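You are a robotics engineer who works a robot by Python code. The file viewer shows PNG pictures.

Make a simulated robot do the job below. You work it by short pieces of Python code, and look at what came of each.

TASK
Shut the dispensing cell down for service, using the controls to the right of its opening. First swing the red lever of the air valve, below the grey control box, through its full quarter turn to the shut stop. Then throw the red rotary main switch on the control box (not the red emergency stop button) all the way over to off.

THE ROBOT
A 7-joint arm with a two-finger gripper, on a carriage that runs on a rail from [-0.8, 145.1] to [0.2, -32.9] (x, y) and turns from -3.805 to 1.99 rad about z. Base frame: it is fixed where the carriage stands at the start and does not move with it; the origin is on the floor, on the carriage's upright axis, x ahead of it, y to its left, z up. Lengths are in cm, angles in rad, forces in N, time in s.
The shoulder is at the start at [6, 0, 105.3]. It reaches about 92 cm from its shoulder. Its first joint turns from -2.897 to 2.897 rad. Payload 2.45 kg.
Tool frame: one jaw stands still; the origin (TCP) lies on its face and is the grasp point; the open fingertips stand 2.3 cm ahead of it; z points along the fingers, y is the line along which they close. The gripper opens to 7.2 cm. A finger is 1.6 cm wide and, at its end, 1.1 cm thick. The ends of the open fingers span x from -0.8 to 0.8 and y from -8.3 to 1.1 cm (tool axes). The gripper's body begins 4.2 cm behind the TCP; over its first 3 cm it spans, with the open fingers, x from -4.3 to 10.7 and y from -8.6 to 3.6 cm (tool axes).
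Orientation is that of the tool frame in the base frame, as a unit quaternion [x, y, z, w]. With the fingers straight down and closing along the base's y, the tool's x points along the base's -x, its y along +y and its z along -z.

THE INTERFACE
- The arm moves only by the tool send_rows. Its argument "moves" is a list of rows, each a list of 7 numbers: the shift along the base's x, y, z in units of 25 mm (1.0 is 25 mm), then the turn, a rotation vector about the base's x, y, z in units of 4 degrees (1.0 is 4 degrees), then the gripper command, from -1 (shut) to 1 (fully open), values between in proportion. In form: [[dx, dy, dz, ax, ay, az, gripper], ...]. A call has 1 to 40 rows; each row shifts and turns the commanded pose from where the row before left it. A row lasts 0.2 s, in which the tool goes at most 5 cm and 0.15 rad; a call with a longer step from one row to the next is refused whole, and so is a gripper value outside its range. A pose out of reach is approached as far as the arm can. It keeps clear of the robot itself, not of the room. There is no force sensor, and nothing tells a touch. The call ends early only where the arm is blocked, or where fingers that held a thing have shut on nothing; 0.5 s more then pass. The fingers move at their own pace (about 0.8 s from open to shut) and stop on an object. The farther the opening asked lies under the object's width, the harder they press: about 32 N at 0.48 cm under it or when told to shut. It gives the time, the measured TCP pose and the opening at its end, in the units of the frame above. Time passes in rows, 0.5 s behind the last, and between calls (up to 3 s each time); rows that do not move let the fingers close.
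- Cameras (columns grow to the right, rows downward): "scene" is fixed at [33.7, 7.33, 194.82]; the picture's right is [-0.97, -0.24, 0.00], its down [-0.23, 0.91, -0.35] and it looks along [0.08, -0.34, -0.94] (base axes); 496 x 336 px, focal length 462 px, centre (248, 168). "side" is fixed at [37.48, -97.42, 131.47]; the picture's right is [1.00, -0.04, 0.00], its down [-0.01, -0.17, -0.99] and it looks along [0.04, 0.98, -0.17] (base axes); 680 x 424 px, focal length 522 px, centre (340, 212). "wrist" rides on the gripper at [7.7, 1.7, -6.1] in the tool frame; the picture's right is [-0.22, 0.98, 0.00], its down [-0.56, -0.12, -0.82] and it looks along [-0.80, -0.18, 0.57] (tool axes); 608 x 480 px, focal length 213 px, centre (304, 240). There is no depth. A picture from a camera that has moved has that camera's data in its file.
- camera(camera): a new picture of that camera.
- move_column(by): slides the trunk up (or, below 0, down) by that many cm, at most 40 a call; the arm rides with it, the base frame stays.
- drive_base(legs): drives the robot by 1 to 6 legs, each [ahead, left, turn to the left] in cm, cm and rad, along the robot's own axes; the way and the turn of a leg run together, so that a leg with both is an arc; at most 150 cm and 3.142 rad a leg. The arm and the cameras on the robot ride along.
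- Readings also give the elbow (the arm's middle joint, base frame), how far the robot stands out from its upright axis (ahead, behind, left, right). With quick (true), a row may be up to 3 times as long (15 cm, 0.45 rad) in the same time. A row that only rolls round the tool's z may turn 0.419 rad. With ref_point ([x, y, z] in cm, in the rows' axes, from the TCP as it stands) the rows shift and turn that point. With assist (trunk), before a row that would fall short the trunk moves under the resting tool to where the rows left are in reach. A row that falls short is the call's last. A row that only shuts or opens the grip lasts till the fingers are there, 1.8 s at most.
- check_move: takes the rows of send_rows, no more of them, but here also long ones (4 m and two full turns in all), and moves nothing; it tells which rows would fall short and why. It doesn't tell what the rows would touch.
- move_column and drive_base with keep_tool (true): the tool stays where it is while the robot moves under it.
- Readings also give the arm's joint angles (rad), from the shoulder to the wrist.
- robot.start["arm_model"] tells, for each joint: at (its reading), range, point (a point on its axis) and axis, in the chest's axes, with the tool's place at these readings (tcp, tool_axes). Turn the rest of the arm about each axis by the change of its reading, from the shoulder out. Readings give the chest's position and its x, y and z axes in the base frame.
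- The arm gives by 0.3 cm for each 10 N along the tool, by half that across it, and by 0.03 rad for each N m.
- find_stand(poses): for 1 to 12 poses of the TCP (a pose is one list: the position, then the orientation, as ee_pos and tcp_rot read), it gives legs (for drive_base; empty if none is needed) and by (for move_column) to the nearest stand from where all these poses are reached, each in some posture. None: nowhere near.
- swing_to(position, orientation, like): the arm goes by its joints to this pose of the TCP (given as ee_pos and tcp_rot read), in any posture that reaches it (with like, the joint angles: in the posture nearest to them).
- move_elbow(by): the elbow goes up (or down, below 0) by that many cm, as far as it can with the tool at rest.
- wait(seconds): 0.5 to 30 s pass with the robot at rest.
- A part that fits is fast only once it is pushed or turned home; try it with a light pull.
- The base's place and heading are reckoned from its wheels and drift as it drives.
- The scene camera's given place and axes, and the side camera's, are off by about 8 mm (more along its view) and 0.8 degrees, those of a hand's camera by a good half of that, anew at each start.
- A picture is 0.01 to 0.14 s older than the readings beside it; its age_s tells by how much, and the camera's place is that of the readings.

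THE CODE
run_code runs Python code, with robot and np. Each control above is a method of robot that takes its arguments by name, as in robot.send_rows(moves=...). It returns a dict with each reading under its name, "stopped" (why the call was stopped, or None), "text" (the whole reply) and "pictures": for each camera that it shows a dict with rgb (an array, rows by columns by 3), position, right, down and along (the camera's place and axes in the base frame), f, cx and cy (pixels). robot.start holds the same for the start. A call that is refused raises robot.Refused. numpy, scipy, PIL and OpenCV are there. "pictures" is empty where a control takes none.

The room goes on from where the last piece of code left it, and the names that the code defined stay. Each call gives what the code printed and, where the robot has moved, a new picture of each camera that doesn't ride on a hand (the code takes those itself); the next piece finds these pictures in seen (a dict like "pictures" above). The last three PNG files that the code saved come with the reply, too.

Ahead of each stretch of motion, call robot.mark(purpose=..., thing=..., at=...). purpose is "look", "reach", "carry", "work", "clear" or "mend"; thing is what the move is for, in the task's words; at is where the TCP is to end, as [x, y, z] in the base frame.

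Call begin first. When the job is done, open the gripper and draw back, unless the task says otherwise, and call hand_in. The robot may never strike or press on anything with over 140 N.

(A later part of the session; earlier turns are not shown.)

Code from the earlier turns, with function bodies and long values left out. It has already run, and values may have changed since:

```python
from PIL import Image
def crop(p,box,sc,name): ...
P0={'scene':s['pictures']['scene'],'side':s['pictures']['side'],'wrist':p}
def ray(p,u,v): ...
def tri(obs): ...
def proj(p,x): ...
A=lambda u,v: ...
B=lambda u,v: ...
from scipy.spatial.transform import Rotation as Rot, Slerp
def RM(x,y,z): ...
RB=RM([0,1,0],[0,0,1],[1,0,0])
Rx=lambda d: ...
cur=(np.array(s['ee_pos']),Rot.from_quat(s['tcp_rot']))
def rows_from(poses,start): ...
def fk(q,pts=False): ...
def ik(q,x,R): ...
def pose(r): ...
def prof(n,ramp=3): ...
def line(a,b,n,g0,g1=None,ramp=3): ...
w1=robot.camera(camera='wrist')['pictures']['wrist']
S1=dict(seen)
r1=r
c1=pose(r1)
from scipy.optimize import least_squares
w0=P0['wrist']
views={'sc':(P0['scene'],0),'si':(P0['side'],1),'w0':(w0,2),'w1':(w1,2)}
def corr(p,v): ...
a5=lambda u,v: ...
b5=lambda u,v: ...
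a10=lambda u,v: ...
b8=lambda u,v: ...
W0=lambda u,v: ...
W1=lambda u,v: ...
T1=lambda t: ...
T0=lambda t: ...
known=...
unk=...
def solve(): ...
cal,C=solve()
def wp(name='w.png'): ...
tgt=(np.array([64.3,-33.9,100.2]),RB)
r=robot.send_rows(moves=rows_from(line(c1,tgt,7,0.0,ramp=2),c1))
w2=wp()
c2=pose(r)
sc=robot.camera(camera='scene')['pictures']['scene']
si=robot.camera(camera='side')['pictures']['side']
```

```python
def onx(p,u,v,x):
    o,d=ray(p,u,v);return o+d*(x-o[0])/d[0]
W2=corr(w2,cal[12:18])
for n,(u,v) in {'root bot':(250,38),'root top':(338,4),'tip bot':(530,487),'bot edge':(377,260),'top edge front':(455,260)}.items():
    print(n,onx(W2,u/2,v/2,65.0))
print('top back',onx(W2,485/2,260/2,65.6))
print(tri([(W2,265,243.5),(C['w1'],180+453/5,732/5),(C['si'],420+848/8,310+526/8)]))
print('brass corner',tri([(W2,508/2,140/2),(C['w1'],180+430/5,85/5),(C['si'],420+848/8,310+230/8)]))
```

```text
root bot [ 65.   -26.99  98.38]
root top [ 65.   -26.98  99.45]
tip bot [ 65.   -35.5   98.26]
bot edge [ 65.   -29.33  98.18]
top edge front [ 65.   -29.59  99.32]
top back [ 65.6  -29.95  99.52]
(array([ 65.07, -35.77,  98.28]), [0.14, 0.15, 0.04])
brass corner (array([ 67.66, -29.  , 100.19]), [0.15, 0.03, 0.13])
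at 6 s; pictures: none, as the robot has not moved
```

```python
g0=np.array([64.3,-33.85,99.62]);piv=np.array([64.3,-27.55,98.92])
robot.mark(purpose='reach',thing='red lever of the air valve',at=g0.tolist())
rows=rows_from([((c2[0]+g0)/2,RB,-0.25),(g0,RB,-0.5)],c2)+[[0,0,0,0,0,0,-1]]
r=robot.send_rows(moves=rows);print(r['text'])
c3=pose(r)
arc=lambda a:(piv+Rx(a).apply(g0-piv),Rx(a)*RB,-1)
robot.mark(purpose='work',thing='red lever of the air valve',at=arc(90)[0].tolist())
r=robot.send_rows(moves=rows_from([arc(3),arc(7)],arc(0)[:2]));print(r['text']);print(arc(7)[0],np.degrees((pose(r)[1]*RB.inv()).as_rotvec()))
w3=wp()
si=robot.camera(camera='side')['pictures']['side']
crop(si,(420,310,570,410),8,'b.png')
```

```text
t: 7.3
ee_pos: [64.31, -33.91, 99.67]
tcp_rot: [0.503, 0.495, 0.503, 0.499]
opening: 1.52
joint angles: [1.206, 1.096, 0.773, 1.761, 2.012, 0.944, -1.955]
elbow: [21.74, -34.13, 121.41]
joints allow a turn about the tool's z of: [6.109, -1.222]
trunk travel left (down, up): [-53.6, 5.4]
robot x, y, heading: [0.13, 0.04, 0.001]
stands out: [66.6, 22.8, 166.2, 53.9]
chest position: [-0.02, 0.03, 105.21]
chest axes: [[1.0, 0.0, 0.0003], [0.0, 1.0, -0.0001], [-0.0003, 0.0001, 1.0]]
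t: 8.4
ee_pos: [64.24, -33.89, 98.93]
tcp_rot: [0.531, 0.465, 0.532, 0.468]
opening: 1.56
joint angles: [1.215, 1.121, 0.785, 1.756, 2.009, 0.932, -1.85]
elbow: [21.85, -34.48, 120.68]
joints allow a turn about the tool's z of: [5.934, -1.222]
trunk travel left (down, up): [-53.6, 5.4]
robot x, y, heading: [0.13, 0.04, 0.001]
stands out: [66.6, 22.8, 166.2, 53.9]
chest position: [-0.02, 0.04, 105.21]
chest axes: [[1.0, 0.0, 0.0003], [0.0, 1.0, -0.0002], [-0.0003, 0.0002, 1.0]]
[ 64.3  -33.89  98.85] [ 7.45 -0.23 -0.11]
at 8 s; pictures: scene, side, w.png, b.png
```

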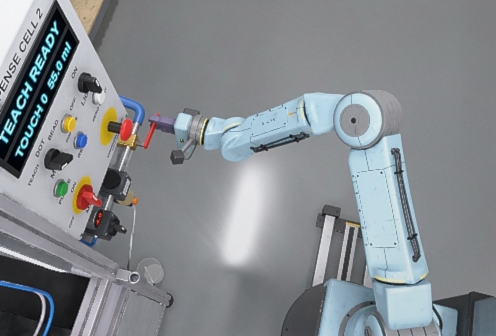

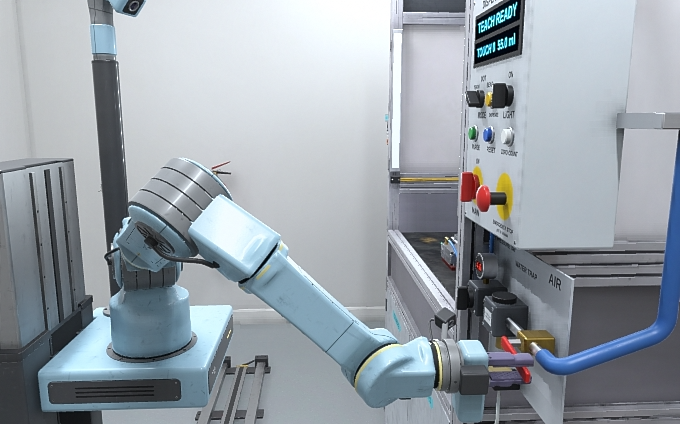

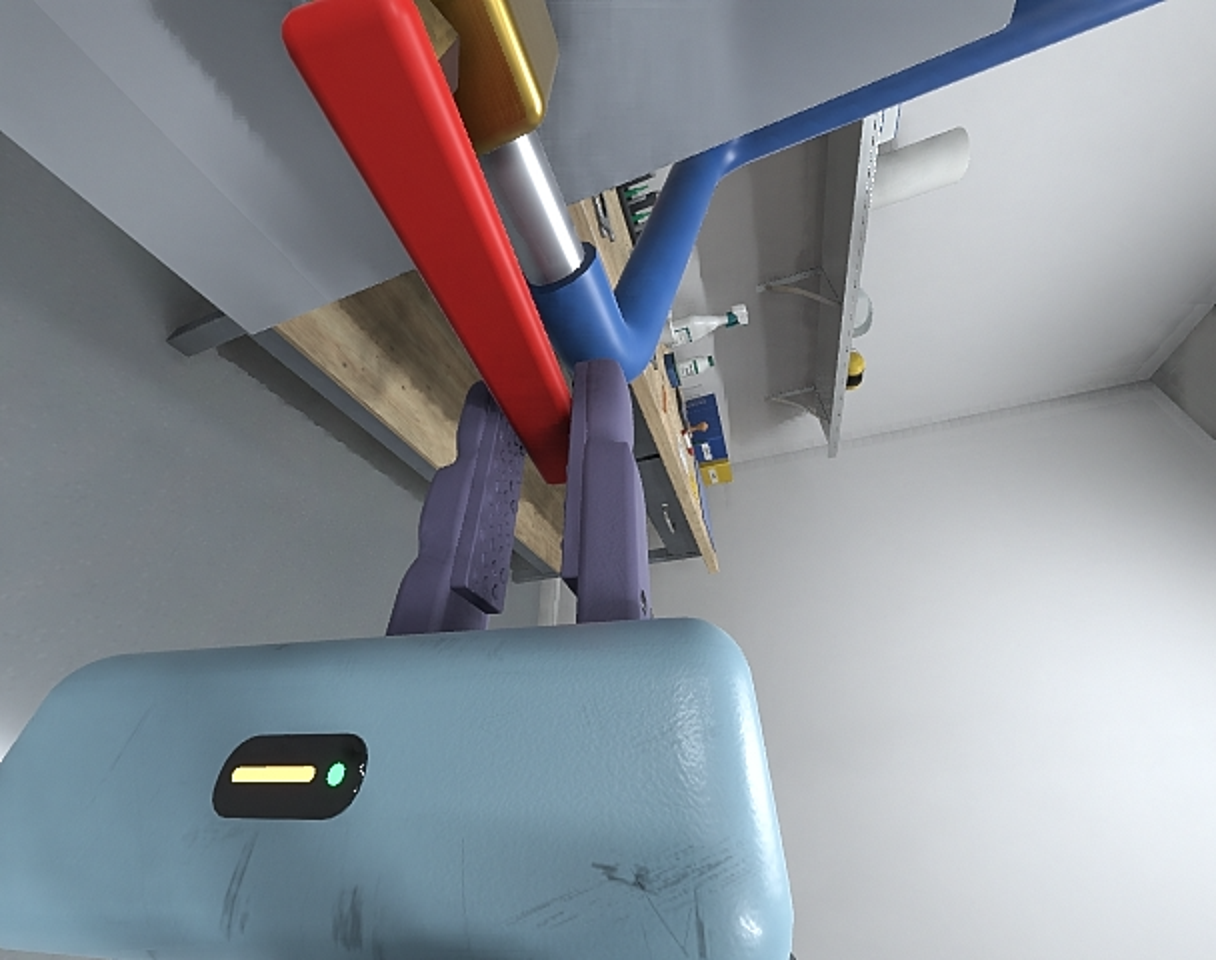

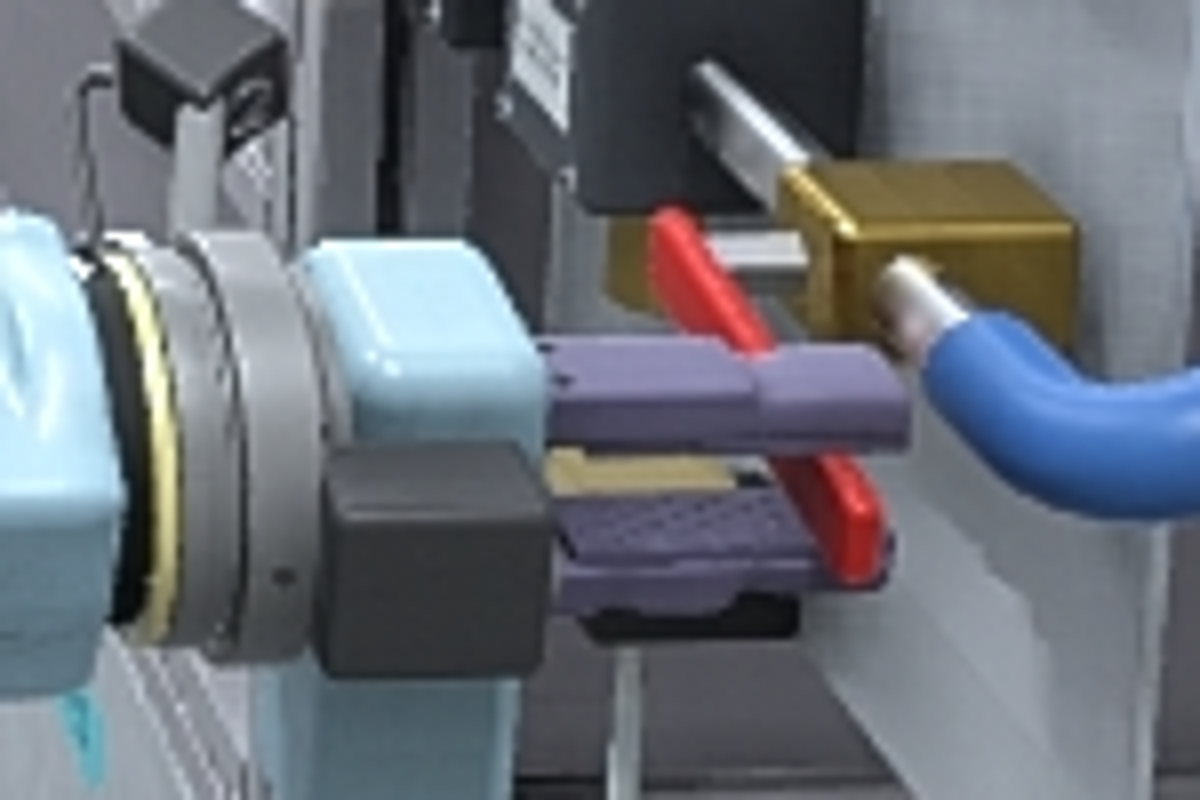

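```python
angs=7+(91.5-7)*prof(16,3)
rows=rows_from([arc(a) for a in angs],arc(7)[:2])
print(robot.check_move(moves=rows)['text'])
robot.mark(purpose='work',thing='red lever of the air valve',at=arc(91.5)[0].tolist())
r=robot.send_rows(moves=rows);print(r['text']);print(arc(91.5)[0],np.degrees((pose(r)[1]*RB.inv()).as_rotvec()))
w4=wp()
si=robot.camera(camera='side')['pictures']['side']
crop(si,(420,310,570,424),8,'b.png')
```

```text
every row is in reach
t: 11.8
ee_pos: [64.09, -28.3, 92.66]
tcp_rot: [0.709, -0.001, 0.705, -0.001]
opening: 1.51
joint angles: [1.311, 1.429, 1.059, 1.845, 2.187, 0.82, -0.899]
elbow: [19.47, -38.27, 109.22]
joints allow a turn about the tool's z of: [4.887, -2.618]
trunk travel left (down, up): [-53.6, 5.4]
robot x, y, heading: [0.13, 0.03, 0.001]
stands out: [66.5, 22.8, 166.2, 53.9]
chest position: [-0.02, 0.0, 105.19]
chest axes: [[1.0, -0.0002, 0.0004], [0.0002, 1.0, 0.0002], [-0.0004, -0.0002, 1.0]]
[ 64.3  -28.08  92.6 ] [90.16  0.25 -0.25]
at 12 s; pictures: scene, side, w.png, b.png
```

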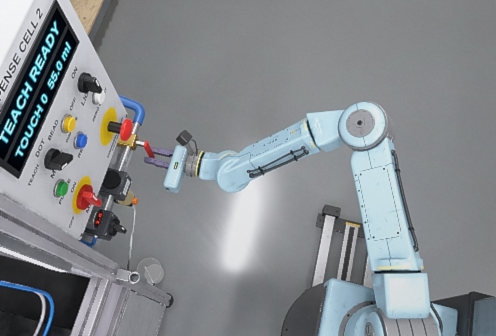

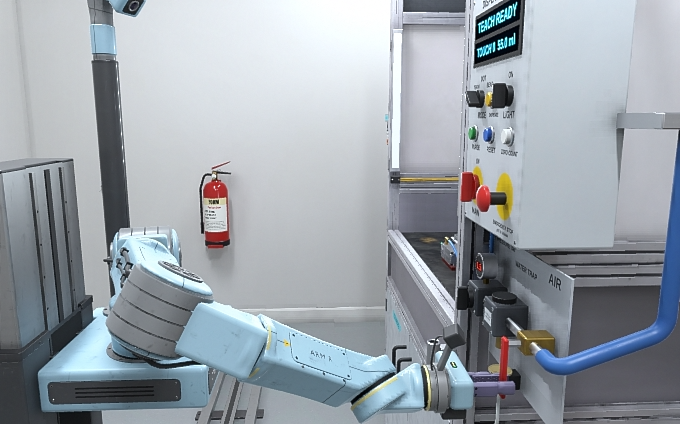

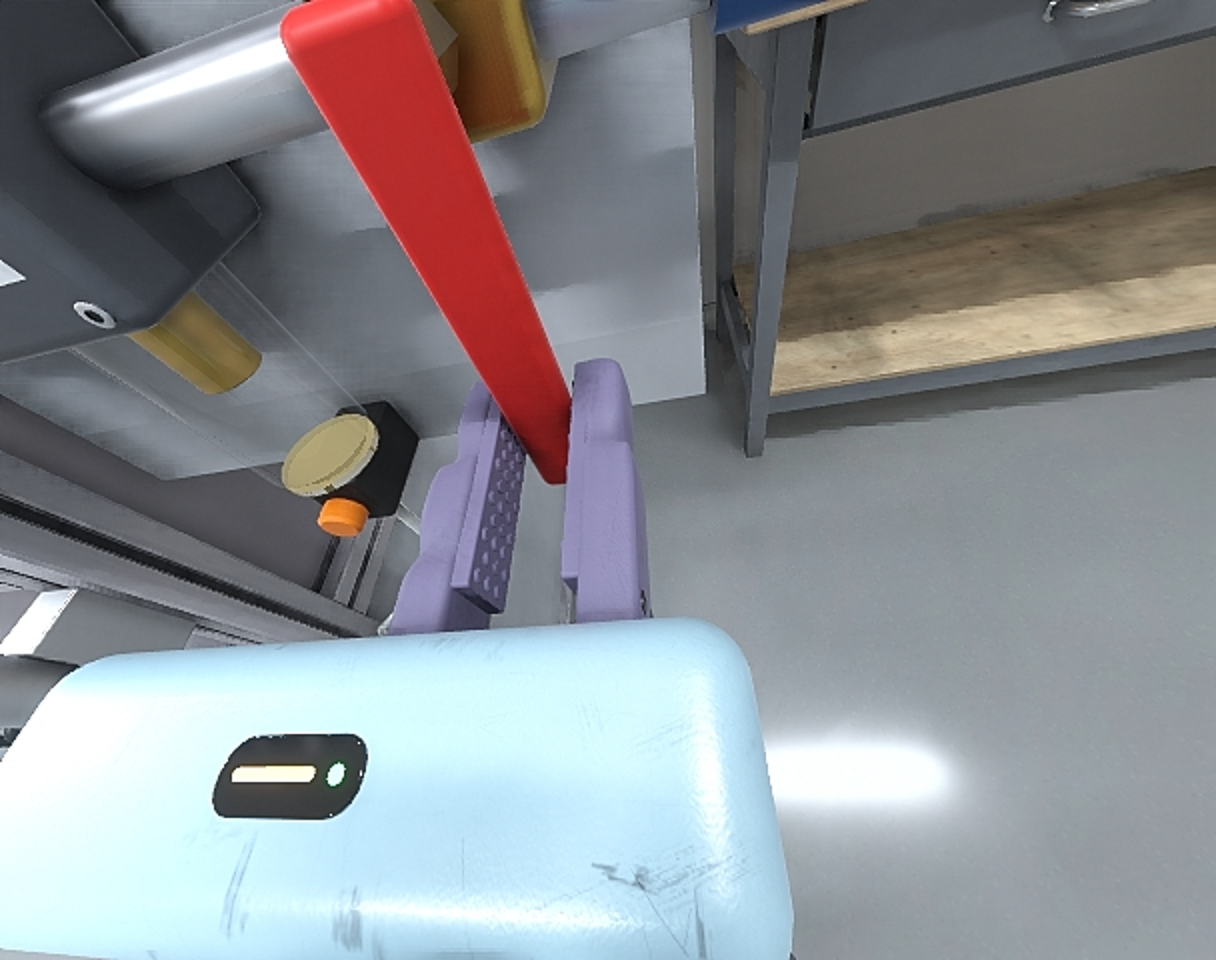

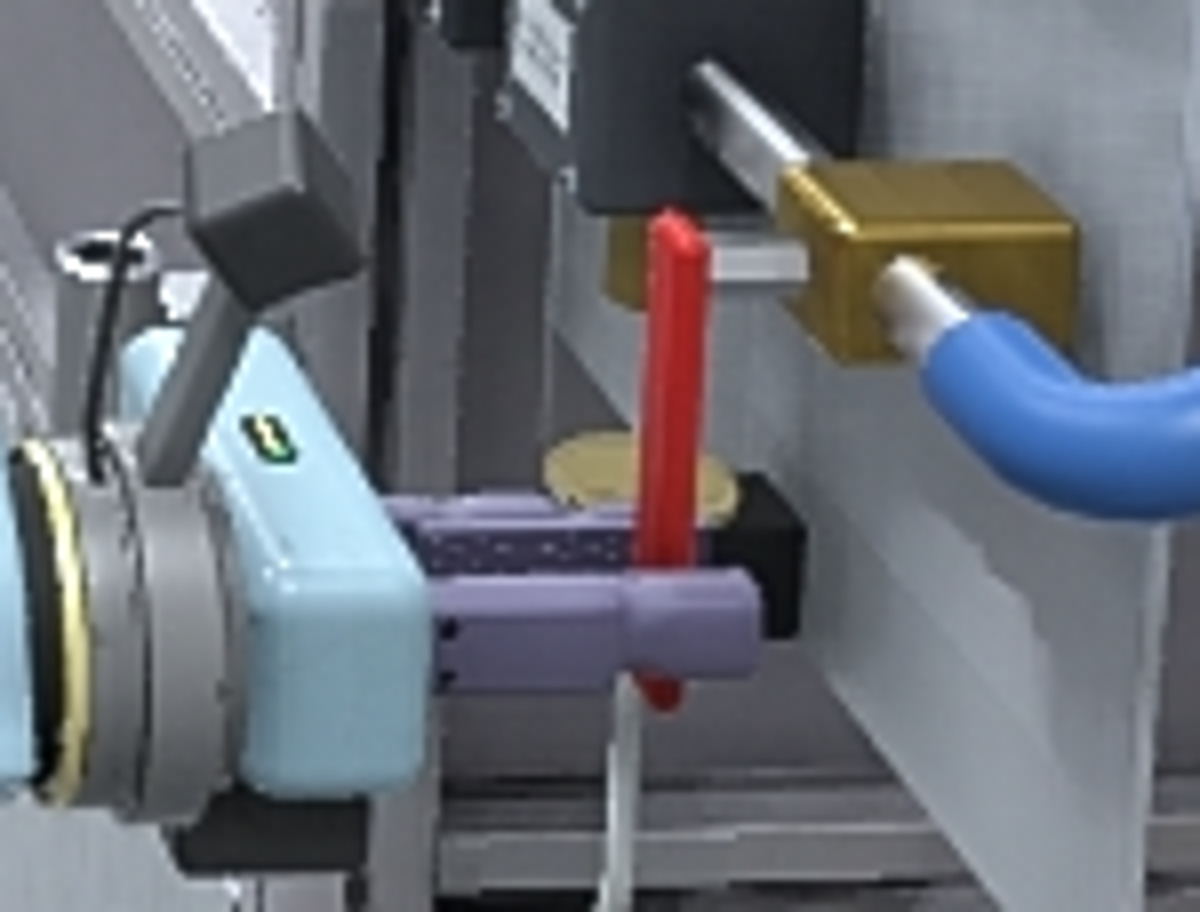

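```python
c4=pose(r);r4=r
def lever_edges(w,rowsr=range(40,185,4)):
    W=corr(w,cal[12:18]);im=w['rgb'].astype(float)
    m=(im[...,0]>1.9*im[...,1])&(im[...,0]>1.9*im[...,2])&(im[...,0]>70)
    L=[];R_=[]
    for v in rowsr:
        u=np.where(m[v,100:330])[0]+100
        L.append(onx(W,u.min(),v+.5,65.1));R_.append(onx(W,u.max()+1,v+.5,65.55))
    for E in (np.array(L),np.array(R_)):
        c=E.mean(0);d=np.linalg.svd(E-c)[2][0];d*=np.sign(d@(E[-1]-E[0]))
        print(c,np.degrees(np.arctan2(-d[2],-d[1])))
for w in (w2,w3,w4):lever_edges(w)
W4=corr(w4,cal[12:18]);print(onx(W4,691/2,30/2,71.8),onx(W4,705/2,392/2,71.8))
R90=Rx(90)*RB
st=arc(91.5)[:2]
pl=[([58,-28.7,93],R90,0),([53,-20,108],R90,0),([54,-10,119.5],R90,0),([62.6,-9.5,119.5],R90,0),([62.6,-9.3,120],Rx(45)*RB,0),([62.6,-8.8,120.2],Rx(-3)*RB,0),([52,-8.8,120.5],RB,0)]
print(robot.check_move(moves=rows_from(pl,st))['text'])
q=np.array(r['joint angles']);p0,R0=c4
for p1,R1,g in pl:
    for t in np.linspace(0,1,15)[1:]:
        q=ik(q,p0+(np.array(p1)-p0)*t,Rot.from_rotvec((R1*R0.inv()).as_rotvec()*t)*R0)
    p0,R0=np.array(p1,float),R1
    print(p0,q,fk(q,True)[2][3])
```

```text
[ 65.1  -29.06  98.17] -0.4266735403653951
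[ 65.55 -29.6   99.65] 4.070337908871004
[ 65.1  -28.97  97.88] 6.823216111937316
[ 65.55 -29.73  99.36] 13.584694548653745
[ 65.1  -26.51  97.42] 89.63673865740967
[ 65.55 -27.98  96.88] 94.07882539001001
[ 71.8  -31.55  97.48] [ 71.8  -31.55  86.71]
every row is in reach
[ 58.  -28.7  93. ] [ 1.45  1.41  1.05  2.01  2.13  0.87 -0.94] [ 14.15 -39.67 109.89]
[ 53. -20. 108.] [ 1.5   0.99  1.23  2.38  2.47  1.05 -1.01] [ 11.95 -34.37 126.3 ]
[ 54.  -10.  119.5] [ 1.46  0.62  1.48  2.4   2.87  1.04 -0.9 ] [ 12.48 -23.36 137.98]
[ 62.6  -9.5 119.5] [ 1.18  0.71  1.31  2.15  2.94  0.97 -0.97] [ 19.72 -23.65 135.44]
[ 62.6  -9.3 120. ] [ 1.05  0.51  1.04  2.15  2.81  0.96 -1.42] [ 19.57 -16.86 139.74]
[ 62.6  -8.8 120.2] [ 0.85  0.4   0.77  2.15  2.73  0.98 -2.05] [ 19.99 -11.88 141.6 ]
[ 52.   -8.8 120.5] [ 1.07  0.14  0.82  2.45  2.53  1.14 -1.81] [ 12.47  -5.93 145.01]
at 12 s; pictures: scene, side
```

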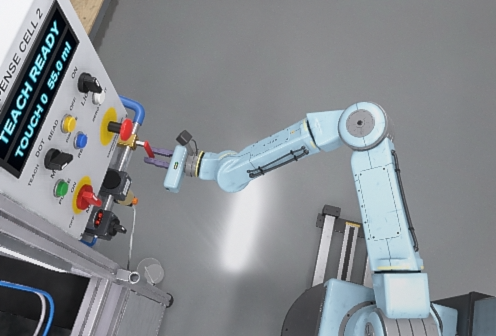

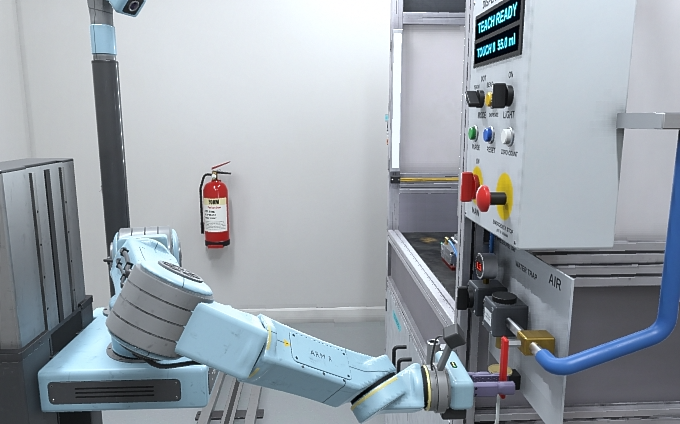

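```python
def bez(P,ts):
    P=np.array(P,float)
    u=np.linspace(0,1,400)[:,None];B_=(1-u)**3*P[0]+3*u*(1-u)**2*P[1]+3*u*u*(1-u)*P[2]+u**3*P[3]
    L=np.r_[0,np.cumsum(np.linalg.norm(np.diff(B_,axis=0),axis=1))];L/=L[-1]
    return np.array([np.interp(ts,L,B_[:,i]) for i in range(3)]).T
pA=np.array([60.5,-28.8,92.7])
rel=[[0,0,0,0,0,0,0.0]]+rows_from([([63.9,-28.7,92.62],R90,0),([62.6,-28.8,92.62],R90,0),(pA,R90,0)],st)
pre=np.array([56.0,-10.2,119.55])
pts=bez([pA,[52,-28.8,93.5],[52,-11,118.5],pre],prof(15,2))
go=rows_from([(p_,R90,0) for p_ in pts],(pA,R90))
print(robot.check_move(moves=rel+go)['text'])
robot.mark(purpose='clear',thing='red lever of the air valve',at=pA.tolist())
r=robot.send_rows(moves=rel);print(r['ee_pos'],r['tcp_rot'],r['opening'],r['stopped'])
if not r['stopped']:
    robot.mark(purpose='reach',thing='red rotary main switch',at=pre.tolist())
    r=robot.send_rows(moves=go);print(r['text'])
w5=wp();c5=pose(r)
sc5=robot.camera(camera='scene')['pictures']['scene'];si5=robot.camera(camera='side')['pictures']['side']
crop(sc5,(50,165,170,245),10,'a.png')
crop(si5,(400,140,530,230),8,'b.png')
```

```text
every row is in reach
[60.53, -28.95, 92.57] [0.708, -0.002, 0.706, 0.001] 3.6 None
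t: 16.9
ee_pos: [55.87, -10.36, 119.52]
tcp_rot: [0.708, -0.003, 0.706, 0.001]
opening: 3.6
joint angles: [1.297, 0.442, 1.208, 2.34, 2.726, 1.042, -0.606]
elbow: [14.46, -17.0, 141.46]
joints allow a turn about the tool's z of: [3.84, -2.793]
trunk travel left (down, up): [-53.6, 5.4]
robot x, y, heading: [0.13, 0.04, 0.001]
stands out: [58.3, 22.8, 166.2, 53.9]
chest position: [0.01, 0.03, 105.23]
chest axes: [[1.0, 0.0, 0.0], [0.0, 1.0, -0.0001], [0.0, 0.0001, 1.0]]
at 17 s; pictures: scene, side, w.png, a.png, b.png
```

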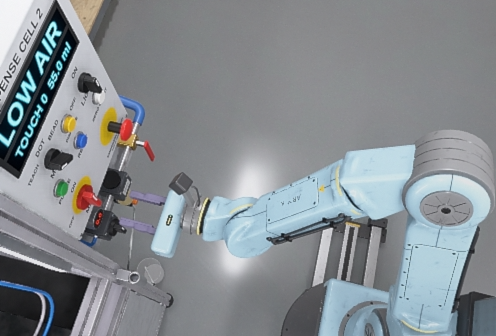

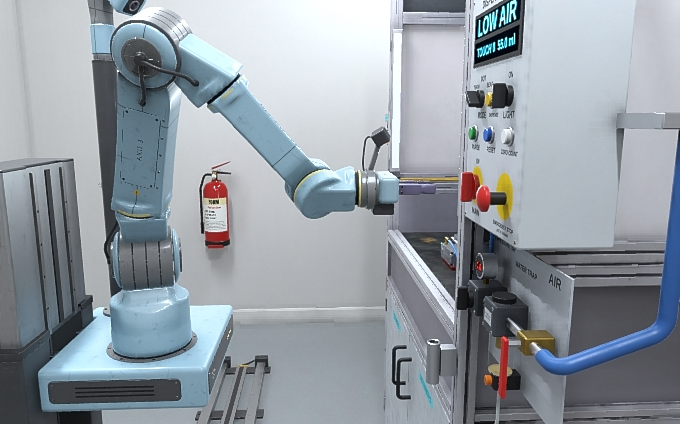

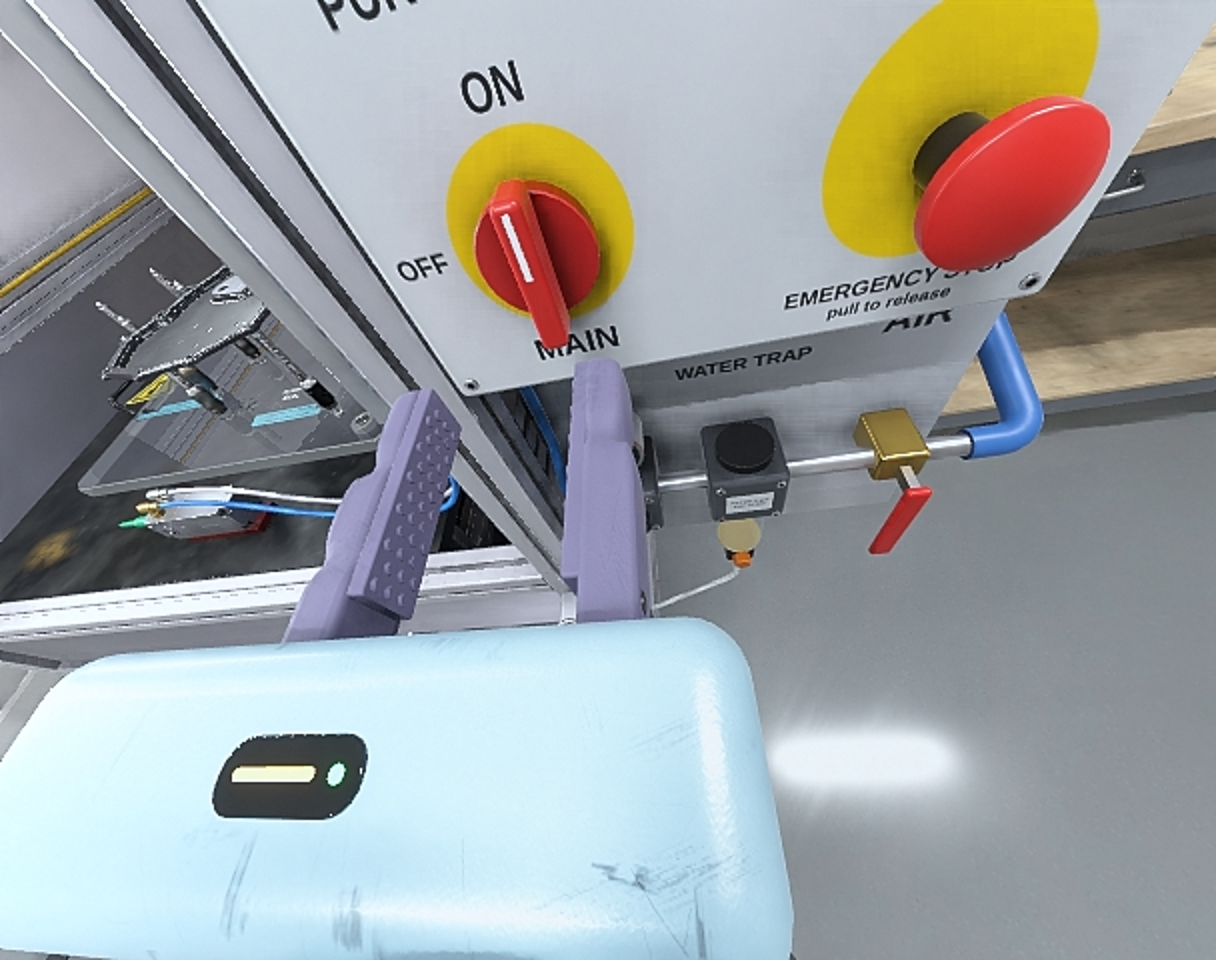

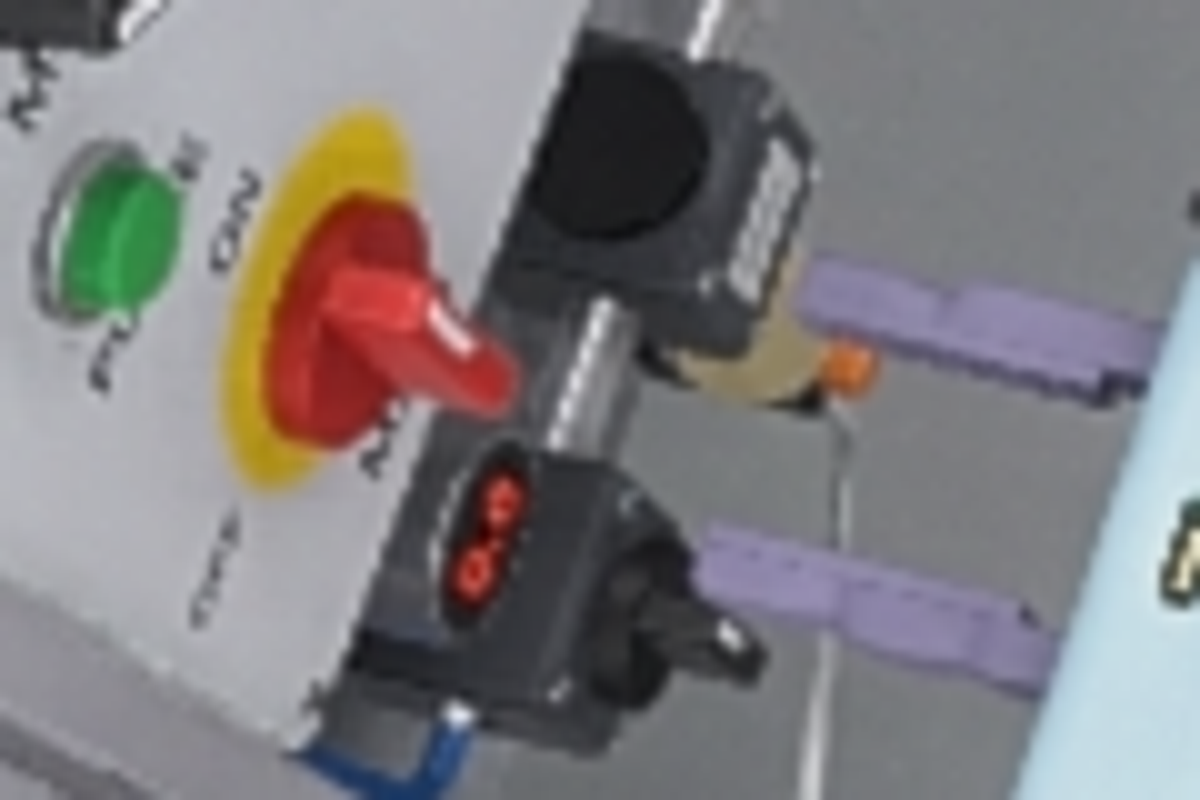

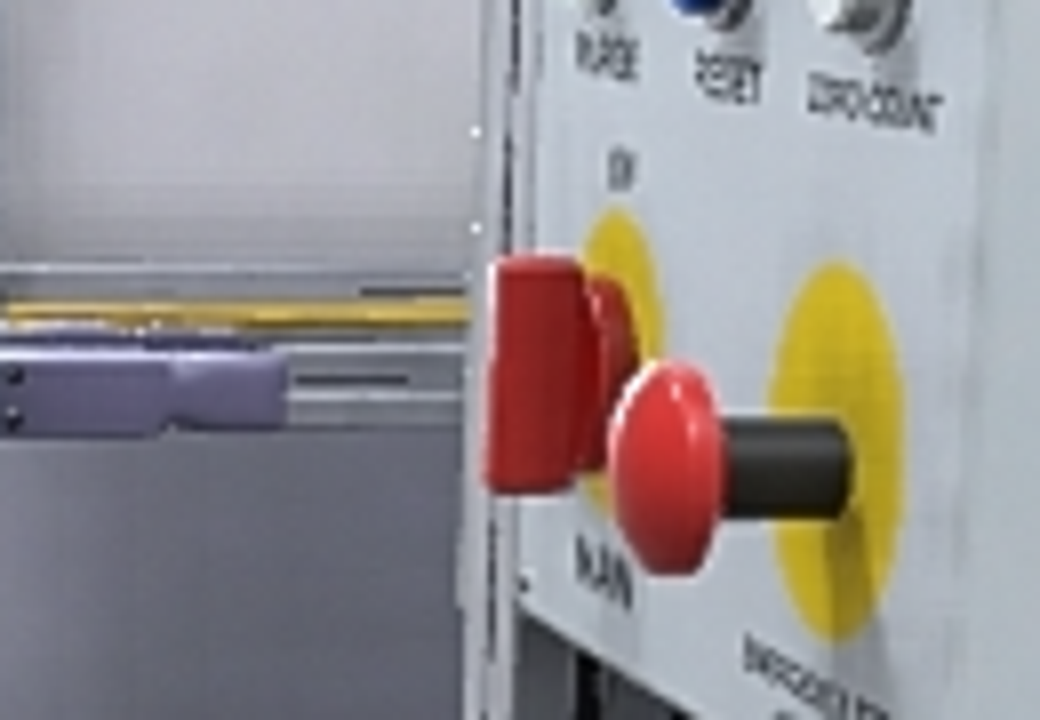

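```python
import cv2
views['w5']=(w5,2)
unk['scr1'].append(('w5',1029/2,282/2));unk['scr2'].append(('w5',471/2,386/2))
unk['mtop'].append(('w5',503/2,204/2));unk['mbot'].append(('w5',555/2,347/2))
unk['orange'].append(('w5',743/2,563/2))
T5=lambda t:c5[0]+c5[1].apply(t)
known+= [(T5([0.8,-3.6,2.3]),[('sc',50+70.4,165+51.9)]),(T5([0,1.0,2.3]),[('si',400+288/8,140+391/8)])]
cal,C=solve()
W5=C['w5']
im=w5['rgb'].astype(float)
m=((im[...,0]>1.8*im[...,2])&(im[...,1]>1.6*im[...,2])&(im[...,1]>0.6*im[...,0])).astype(np.uint8);m[:,330:]=0;m[:,:215]=0;m[150:]=0
ys,xs=np.nonzero(m);h=cv2.convexHull(np.c_[xs,ys].astype(np.int32))[:,0]+0.5
E=np.array([onx(W5,u,v,66.0)[1:] for u,v in h]);
def circ(E):
    k=np.linalg.lstsq(np.c_[2*E,np.ones(len(E))],(E**2).sum(1),rcond=None)[0];return k[:2],np.sqrt(k[2]+k[:2]@k[:2]),np.std(np.linalg.norm(E-k[:2],axis=1))
print(circ(E))
for n,(u,v) in {'tl':(489,208),'tr':(521,202),'bl':(541,347),'br':(567,342),'mark top':(505,215),'mark bot':(531,282)}.items():print(n,onx(W5,u/2,v/2,63.4))
def ony(p,u,v,y):
    o,d=ray(p,u,v);return o+d*(y-o[1])/d[1]
print(ony(C['si'],400+490/8,140+375/8,-8.3),ony(C['si'],400+580/8,140+375/8,-9.4),ony(C['si'],400+603/8,140+375/8,-10.9))
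```

```text
[ 0.17 -0.16  0.68] [ 0.28  0.29 -0.07]
[ 0.23  0.55 -0.11] [-0.05  0.42 -0.15]
[0.39 0.03 0.53] [0.31 0.73 0.03]
k [('sc', [0.4, 0.4]), ('w1', [-2.2, 1.3])]
k [('si', [0.2, 1.2])]
k [('sc', [0.1, -0.5]), ('si', [-0.4, -0.2]), ('w1', [-0.8, 0.1])]
k [('si', [-0.1, 0.1]), ('w1', [0.4, 1.2])]
k [('w0', [-0.1, -3.6])]
k [('w0', [1.9, -2.4])]
k [('sc', [0.7, -1.4])]
k [('si', [0.1, 0.8])]
tip_ft [ 64.98 -35.85  99.71] [('si', [0.1, 0.4]), ('w1', [0.5, -0.2]), ('sc', [-0.0, 0.7]), ('w0', [-0.4, -0.9])]
tip_fb [ 65.04 -35.85  98.45] [('si', [0.1, -0.4]), ('w1', [-0.2, 0.2]), ('w0', [-0.0, 0.1])]
root_ft [ 64.98 -26.57  99.77] [('si', [-0.4, -0.0]), ('sc', [-1.5, -0.6]), ('w0', [-0.1, -0.8])]
hose [ 68.34 -31.91  99.67] [('si', [0.4, -0.4]), ('sc', [2.0, -0.1]), ('w1', [-0.1, -0.1]), ('w0', [-0.1, -0.1])]
ebase [ 66.05 -21.72 119.87] [('sc', [-0.3, -0.1]), ('si', [-0.2, -0.2]), ('w0', [-0.2, -0.4])]
mbase [ 66.01  -8.6  119.75] [('sc', [-0.1, 0.1]), ('si', [-0.1, -0.3]), ('w0', [-0.3, -0.3])]
scr1 [ 66.03 -26.94 114.06] [('w0', [-0.0, 0.4]), ('si', [0.3, -0.2]), ('sc', [-0.2, 0.4]), ('w5', [0.1, 0.3])]
scr2 [ 65.87  -2.93 114.05] [('w0', [-0.1, -0.2]), ('si', [0.1, -0.3]), ('sc', [-0.2, -0.4]), ('w5', [-0.1, 0.3])]
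pl_tr [ 72.27 -31.98 110.21] [('si', [-0.2, -0.1]), ('w0', [-0.6, 0.8]), ('w1', [-0.1, -0.1])]
pl_br [ 70.72 -31.65  87.45] [('w0', [0.0, 0.1]), ('w1', [-0.0, 0.0])]
green [ 65.06  -6.93 128.83] [('sc', [0.4, -0.0]), ('si', [0.8, 0.1]), ('w0', [0.5, 0.1])]
blue [ 65.13 -14.96 128.83] [('sc', [0.2, -0.2]), ('si', [0.2, 0.4]), ('w0', [0.6, 0.3])]
orange [ 66.47 -17.01  87.91] [('sc', [0.6, 0.1]), ('si', [0.2, -0.1]), ('w0', [-0.8, 0.2]), ('w5', [-0.4, 0.1])]
mtop [ 63.24  -8.52 122.16] [('sc', [-0.6, 1.6]), ('si', [-0.5, -0.3]), ('w0', [0.7, -0.1]), ('w5', [0.6, -0.1])]
mbot [ 63.44  -8.4  117.13] [('sc', [-0.2, 0.5]), ('si', [-0.3, 0.1]), ('w0', [0.5, -0.2]), ('w5', [0.4, -0.2])]
stem [ 67.59 -27.36  99.09] [('sc', [-0.7, -0.3]), ('si', [-0.4, 0.1])]
(array([ -8.61, 119.84]), np.float64(3.2825958390866328), np.float64(0.010754985807566028))
tl [ 63.4   -8.01 122.1 ]
tr [ 63.4   -8.95 122.05]
bl [ 63.4   -7.86 117.26]
br [ 63.4   -8.87 117.26]
mark top [ 63.4   -8.38 121.83]
mark bot [ 63.4   -8.39 119.76]
[ 63.31  -8.3  119.58] [ 64.96  -9.4  119.72] [ 64.99 -10.9  119.91]
at 17 s; pictures: none, as the robot has not moved
```

```python
tgt=(np.array([62.35,-9.6,119.75]),R90)
robot.mark(purpose='reach',thing='red rotary main switch',at=[62.35,-9.15,119.75])
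r=robot.send_rows(moves=rows_from(line(c5,tgt,6,0.0,ramp=2),c5));print(r['text'])
w6=wp();c6=pose(r)
sc6=robot.camera(camera='scene')['pictures']['scene'];si6=robot.camera(camera='side')['pictures']['side']
crop(sc6,(50,165,170,245),10,'a.png')
crop(si6,(400,140,530,230),8,'b.png')
```

```text
t: 18.4
ee_pos: [62.42, -9.56, 119.84]
tcp_rot: [0.708, 0.001, 0.706, -0.002]
opening: 3.6
joint angles: [1.061, 0.515, 1.051, 2.154, 2.794, 0.962, -0.634]
elbow: [19.58, -17.41, 139.45]
joints allow a turn about the tool's z of: [3.84, -2.793]
trunk travel left (down, up): [-53.6, 5.4]
robot x, y, heading: [0.13, 0.04, 0.001]
stands out: [64.7, 22.8, 166.2, 53.9]
chest position: [0.01, 0.02, 105.25]
chest axes: [[1.0, 0.0, 0.0], [0.0, 1.0, 0.0], [0.0, 0.0, 1.0]]
at 18 s; pictures: scene, side, w.png, a.png, b.png
```

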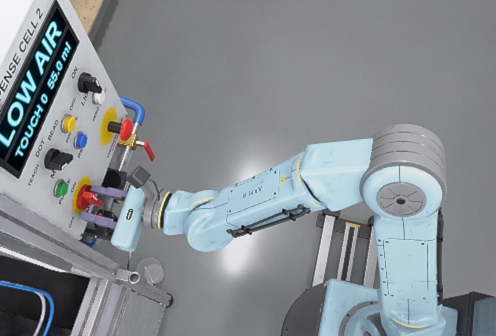

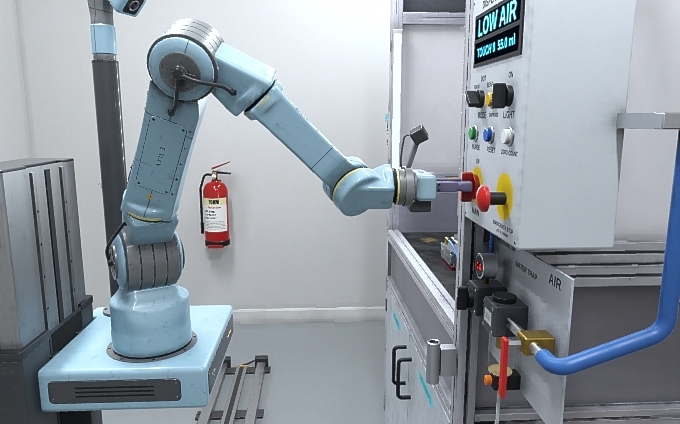

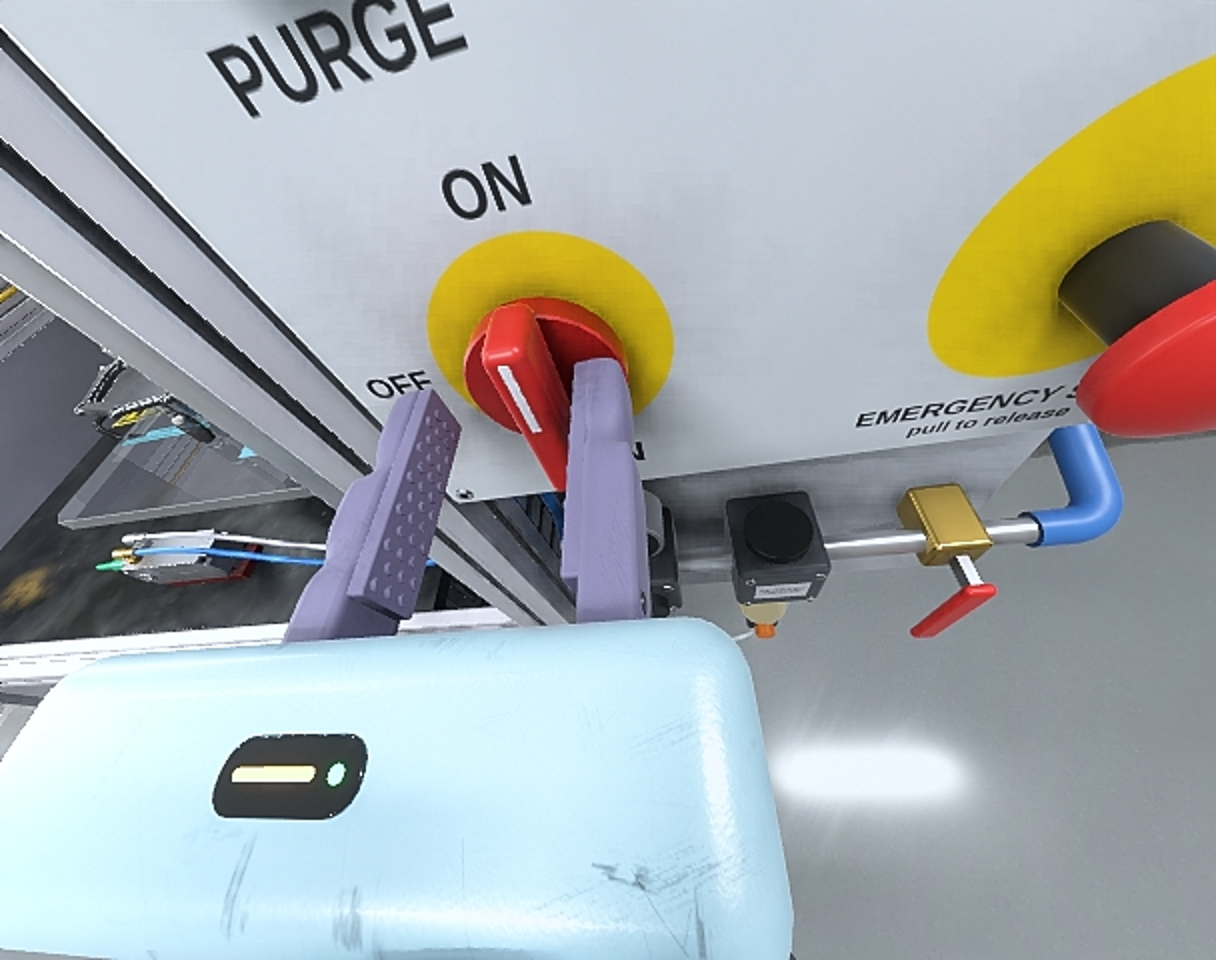

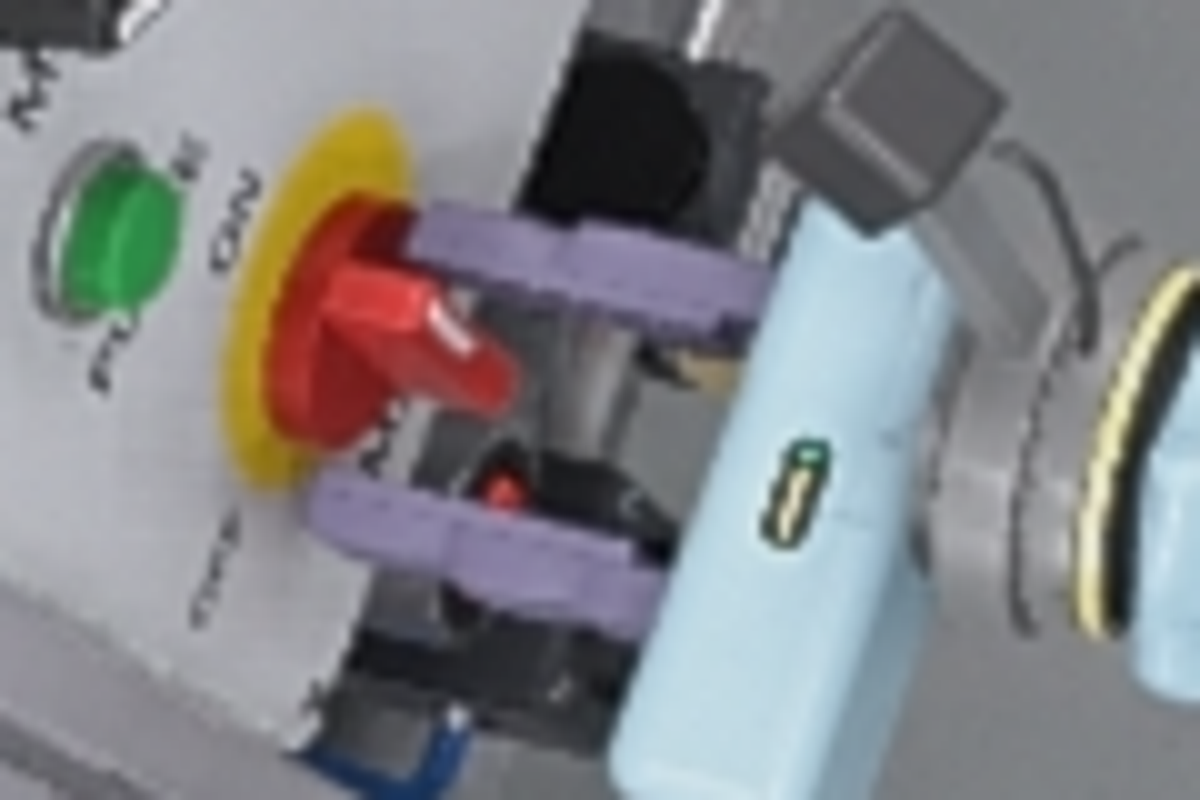

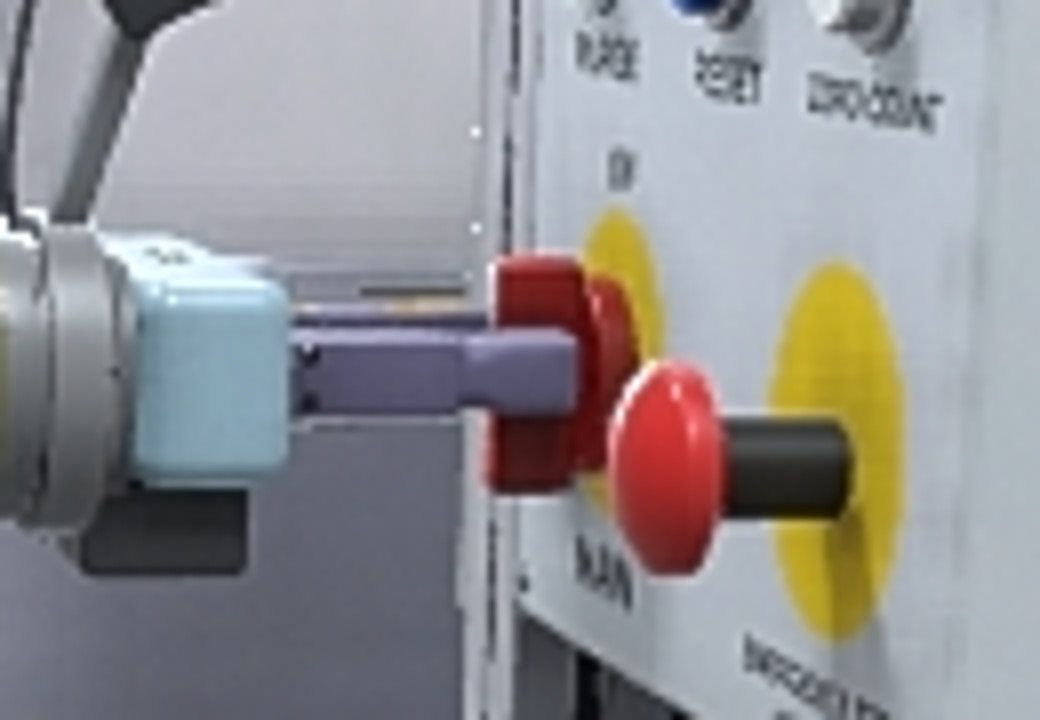

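```python
g1=np.array([62.4,-9.13,119.77])
robot.mark(purpose='reach',thing='red rotary main switch',at=g1.tolist())
r=robot.send_rows(moves=rows_from([((c6[0]+g1)/2,R90,-0.25),(g1,R90,-0.5)],c6)+[[0,0,0,0,0,0,-1]]);print(r['text'])
ax=g1+[0,r['opening']/2,0]
arc2=lambda a:(ax+Rx(-a).apply(g1-ax),Rx(-a)*R90,-1)
rows=rows_from([arc2(a) for a in 93*prof(16,3)],arc2(0)[:2])
ck=robot.check_move(moves=rows)['text'];print(ck)
if 0.8<r['opening']<1.6 and ck.startswith('every row'):
    robot.mark(purpose='work',thing='red rotary main switch',at=arc2(93)[0].tolist())
    r=robot.send_rows(moves=rows);print(r['text']);print(arc2(93)[0],np.degrees((pose(r)[1]*R90.inv()).as_rotvec()))
w7=wp();c7=pose(r)
sc7=robot.camera(camera='scene')['pictures']['scene'];si7=robot.camera(camera='side')['pictures']['side']
crop(sc7,(50,165,170,245),10,'a.png')
crop(si7,(400,140,530,230),8,'b.png')
```

```text
t: 19.6
ee_pos: [62.27, -9.04, 119.72]
tcp_rot: [0.704, 0.003, 0.71, 0.001]
opening: 1.01
joint angles: [1.044, 0.517, 1.042, 2.161, 2.793, 0.991, -0.653]
elbow: [19.58, -16.97, 139.78]
joints allow a turn about the tool's z of: [3.665, -2.793]
trunk travel left (down, up): [-53.6, 5.4]
robot x, y, heading: [0.13, 0.04, 0.001]
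stands out: [64.7, 22.8, 166.2, 53.9]
chest position: [0.01, 0.03, 105.25]
chest axes: [[1.0, 0.0, 0.0], [0.0, 1.0, -0.0001], [0.0, 0.0001, 1.0]]
every row is in reach
t: 23.1
ee_pos: [62.34, -8.27, 119.86]
tcp_rot: [0.49, 0.509, 0.493, 0.508]
opening: 1.01
joint angles: [0.691, 0.349, 0.571, 2.159, 2.676, 1.012, -1.936]
elbow: [20.3, -8.99, 142.43]
joints allow a turn about the tool's z of: [5.236, -1.222]
trunk travel left (down, up): [-53.6, 5.4]
robot x, y, heading: [0.13, 0.04, 0.001]
stands out: [64.7, 22.8, 166.2, 53.9]
chest position: [0.03, 0.06, 105.22]
chest axes: [[1.0, 0.0001, -0.0002], [-0.0001, 1.0, -0.0004], [0.0002, 0.0004, 1.0]]
[ 62.4   -8.6  120.27] [-91.95  -0.27   0.09]
at 23 s; pictures: scene, side, w.png, a.png, b.png
```

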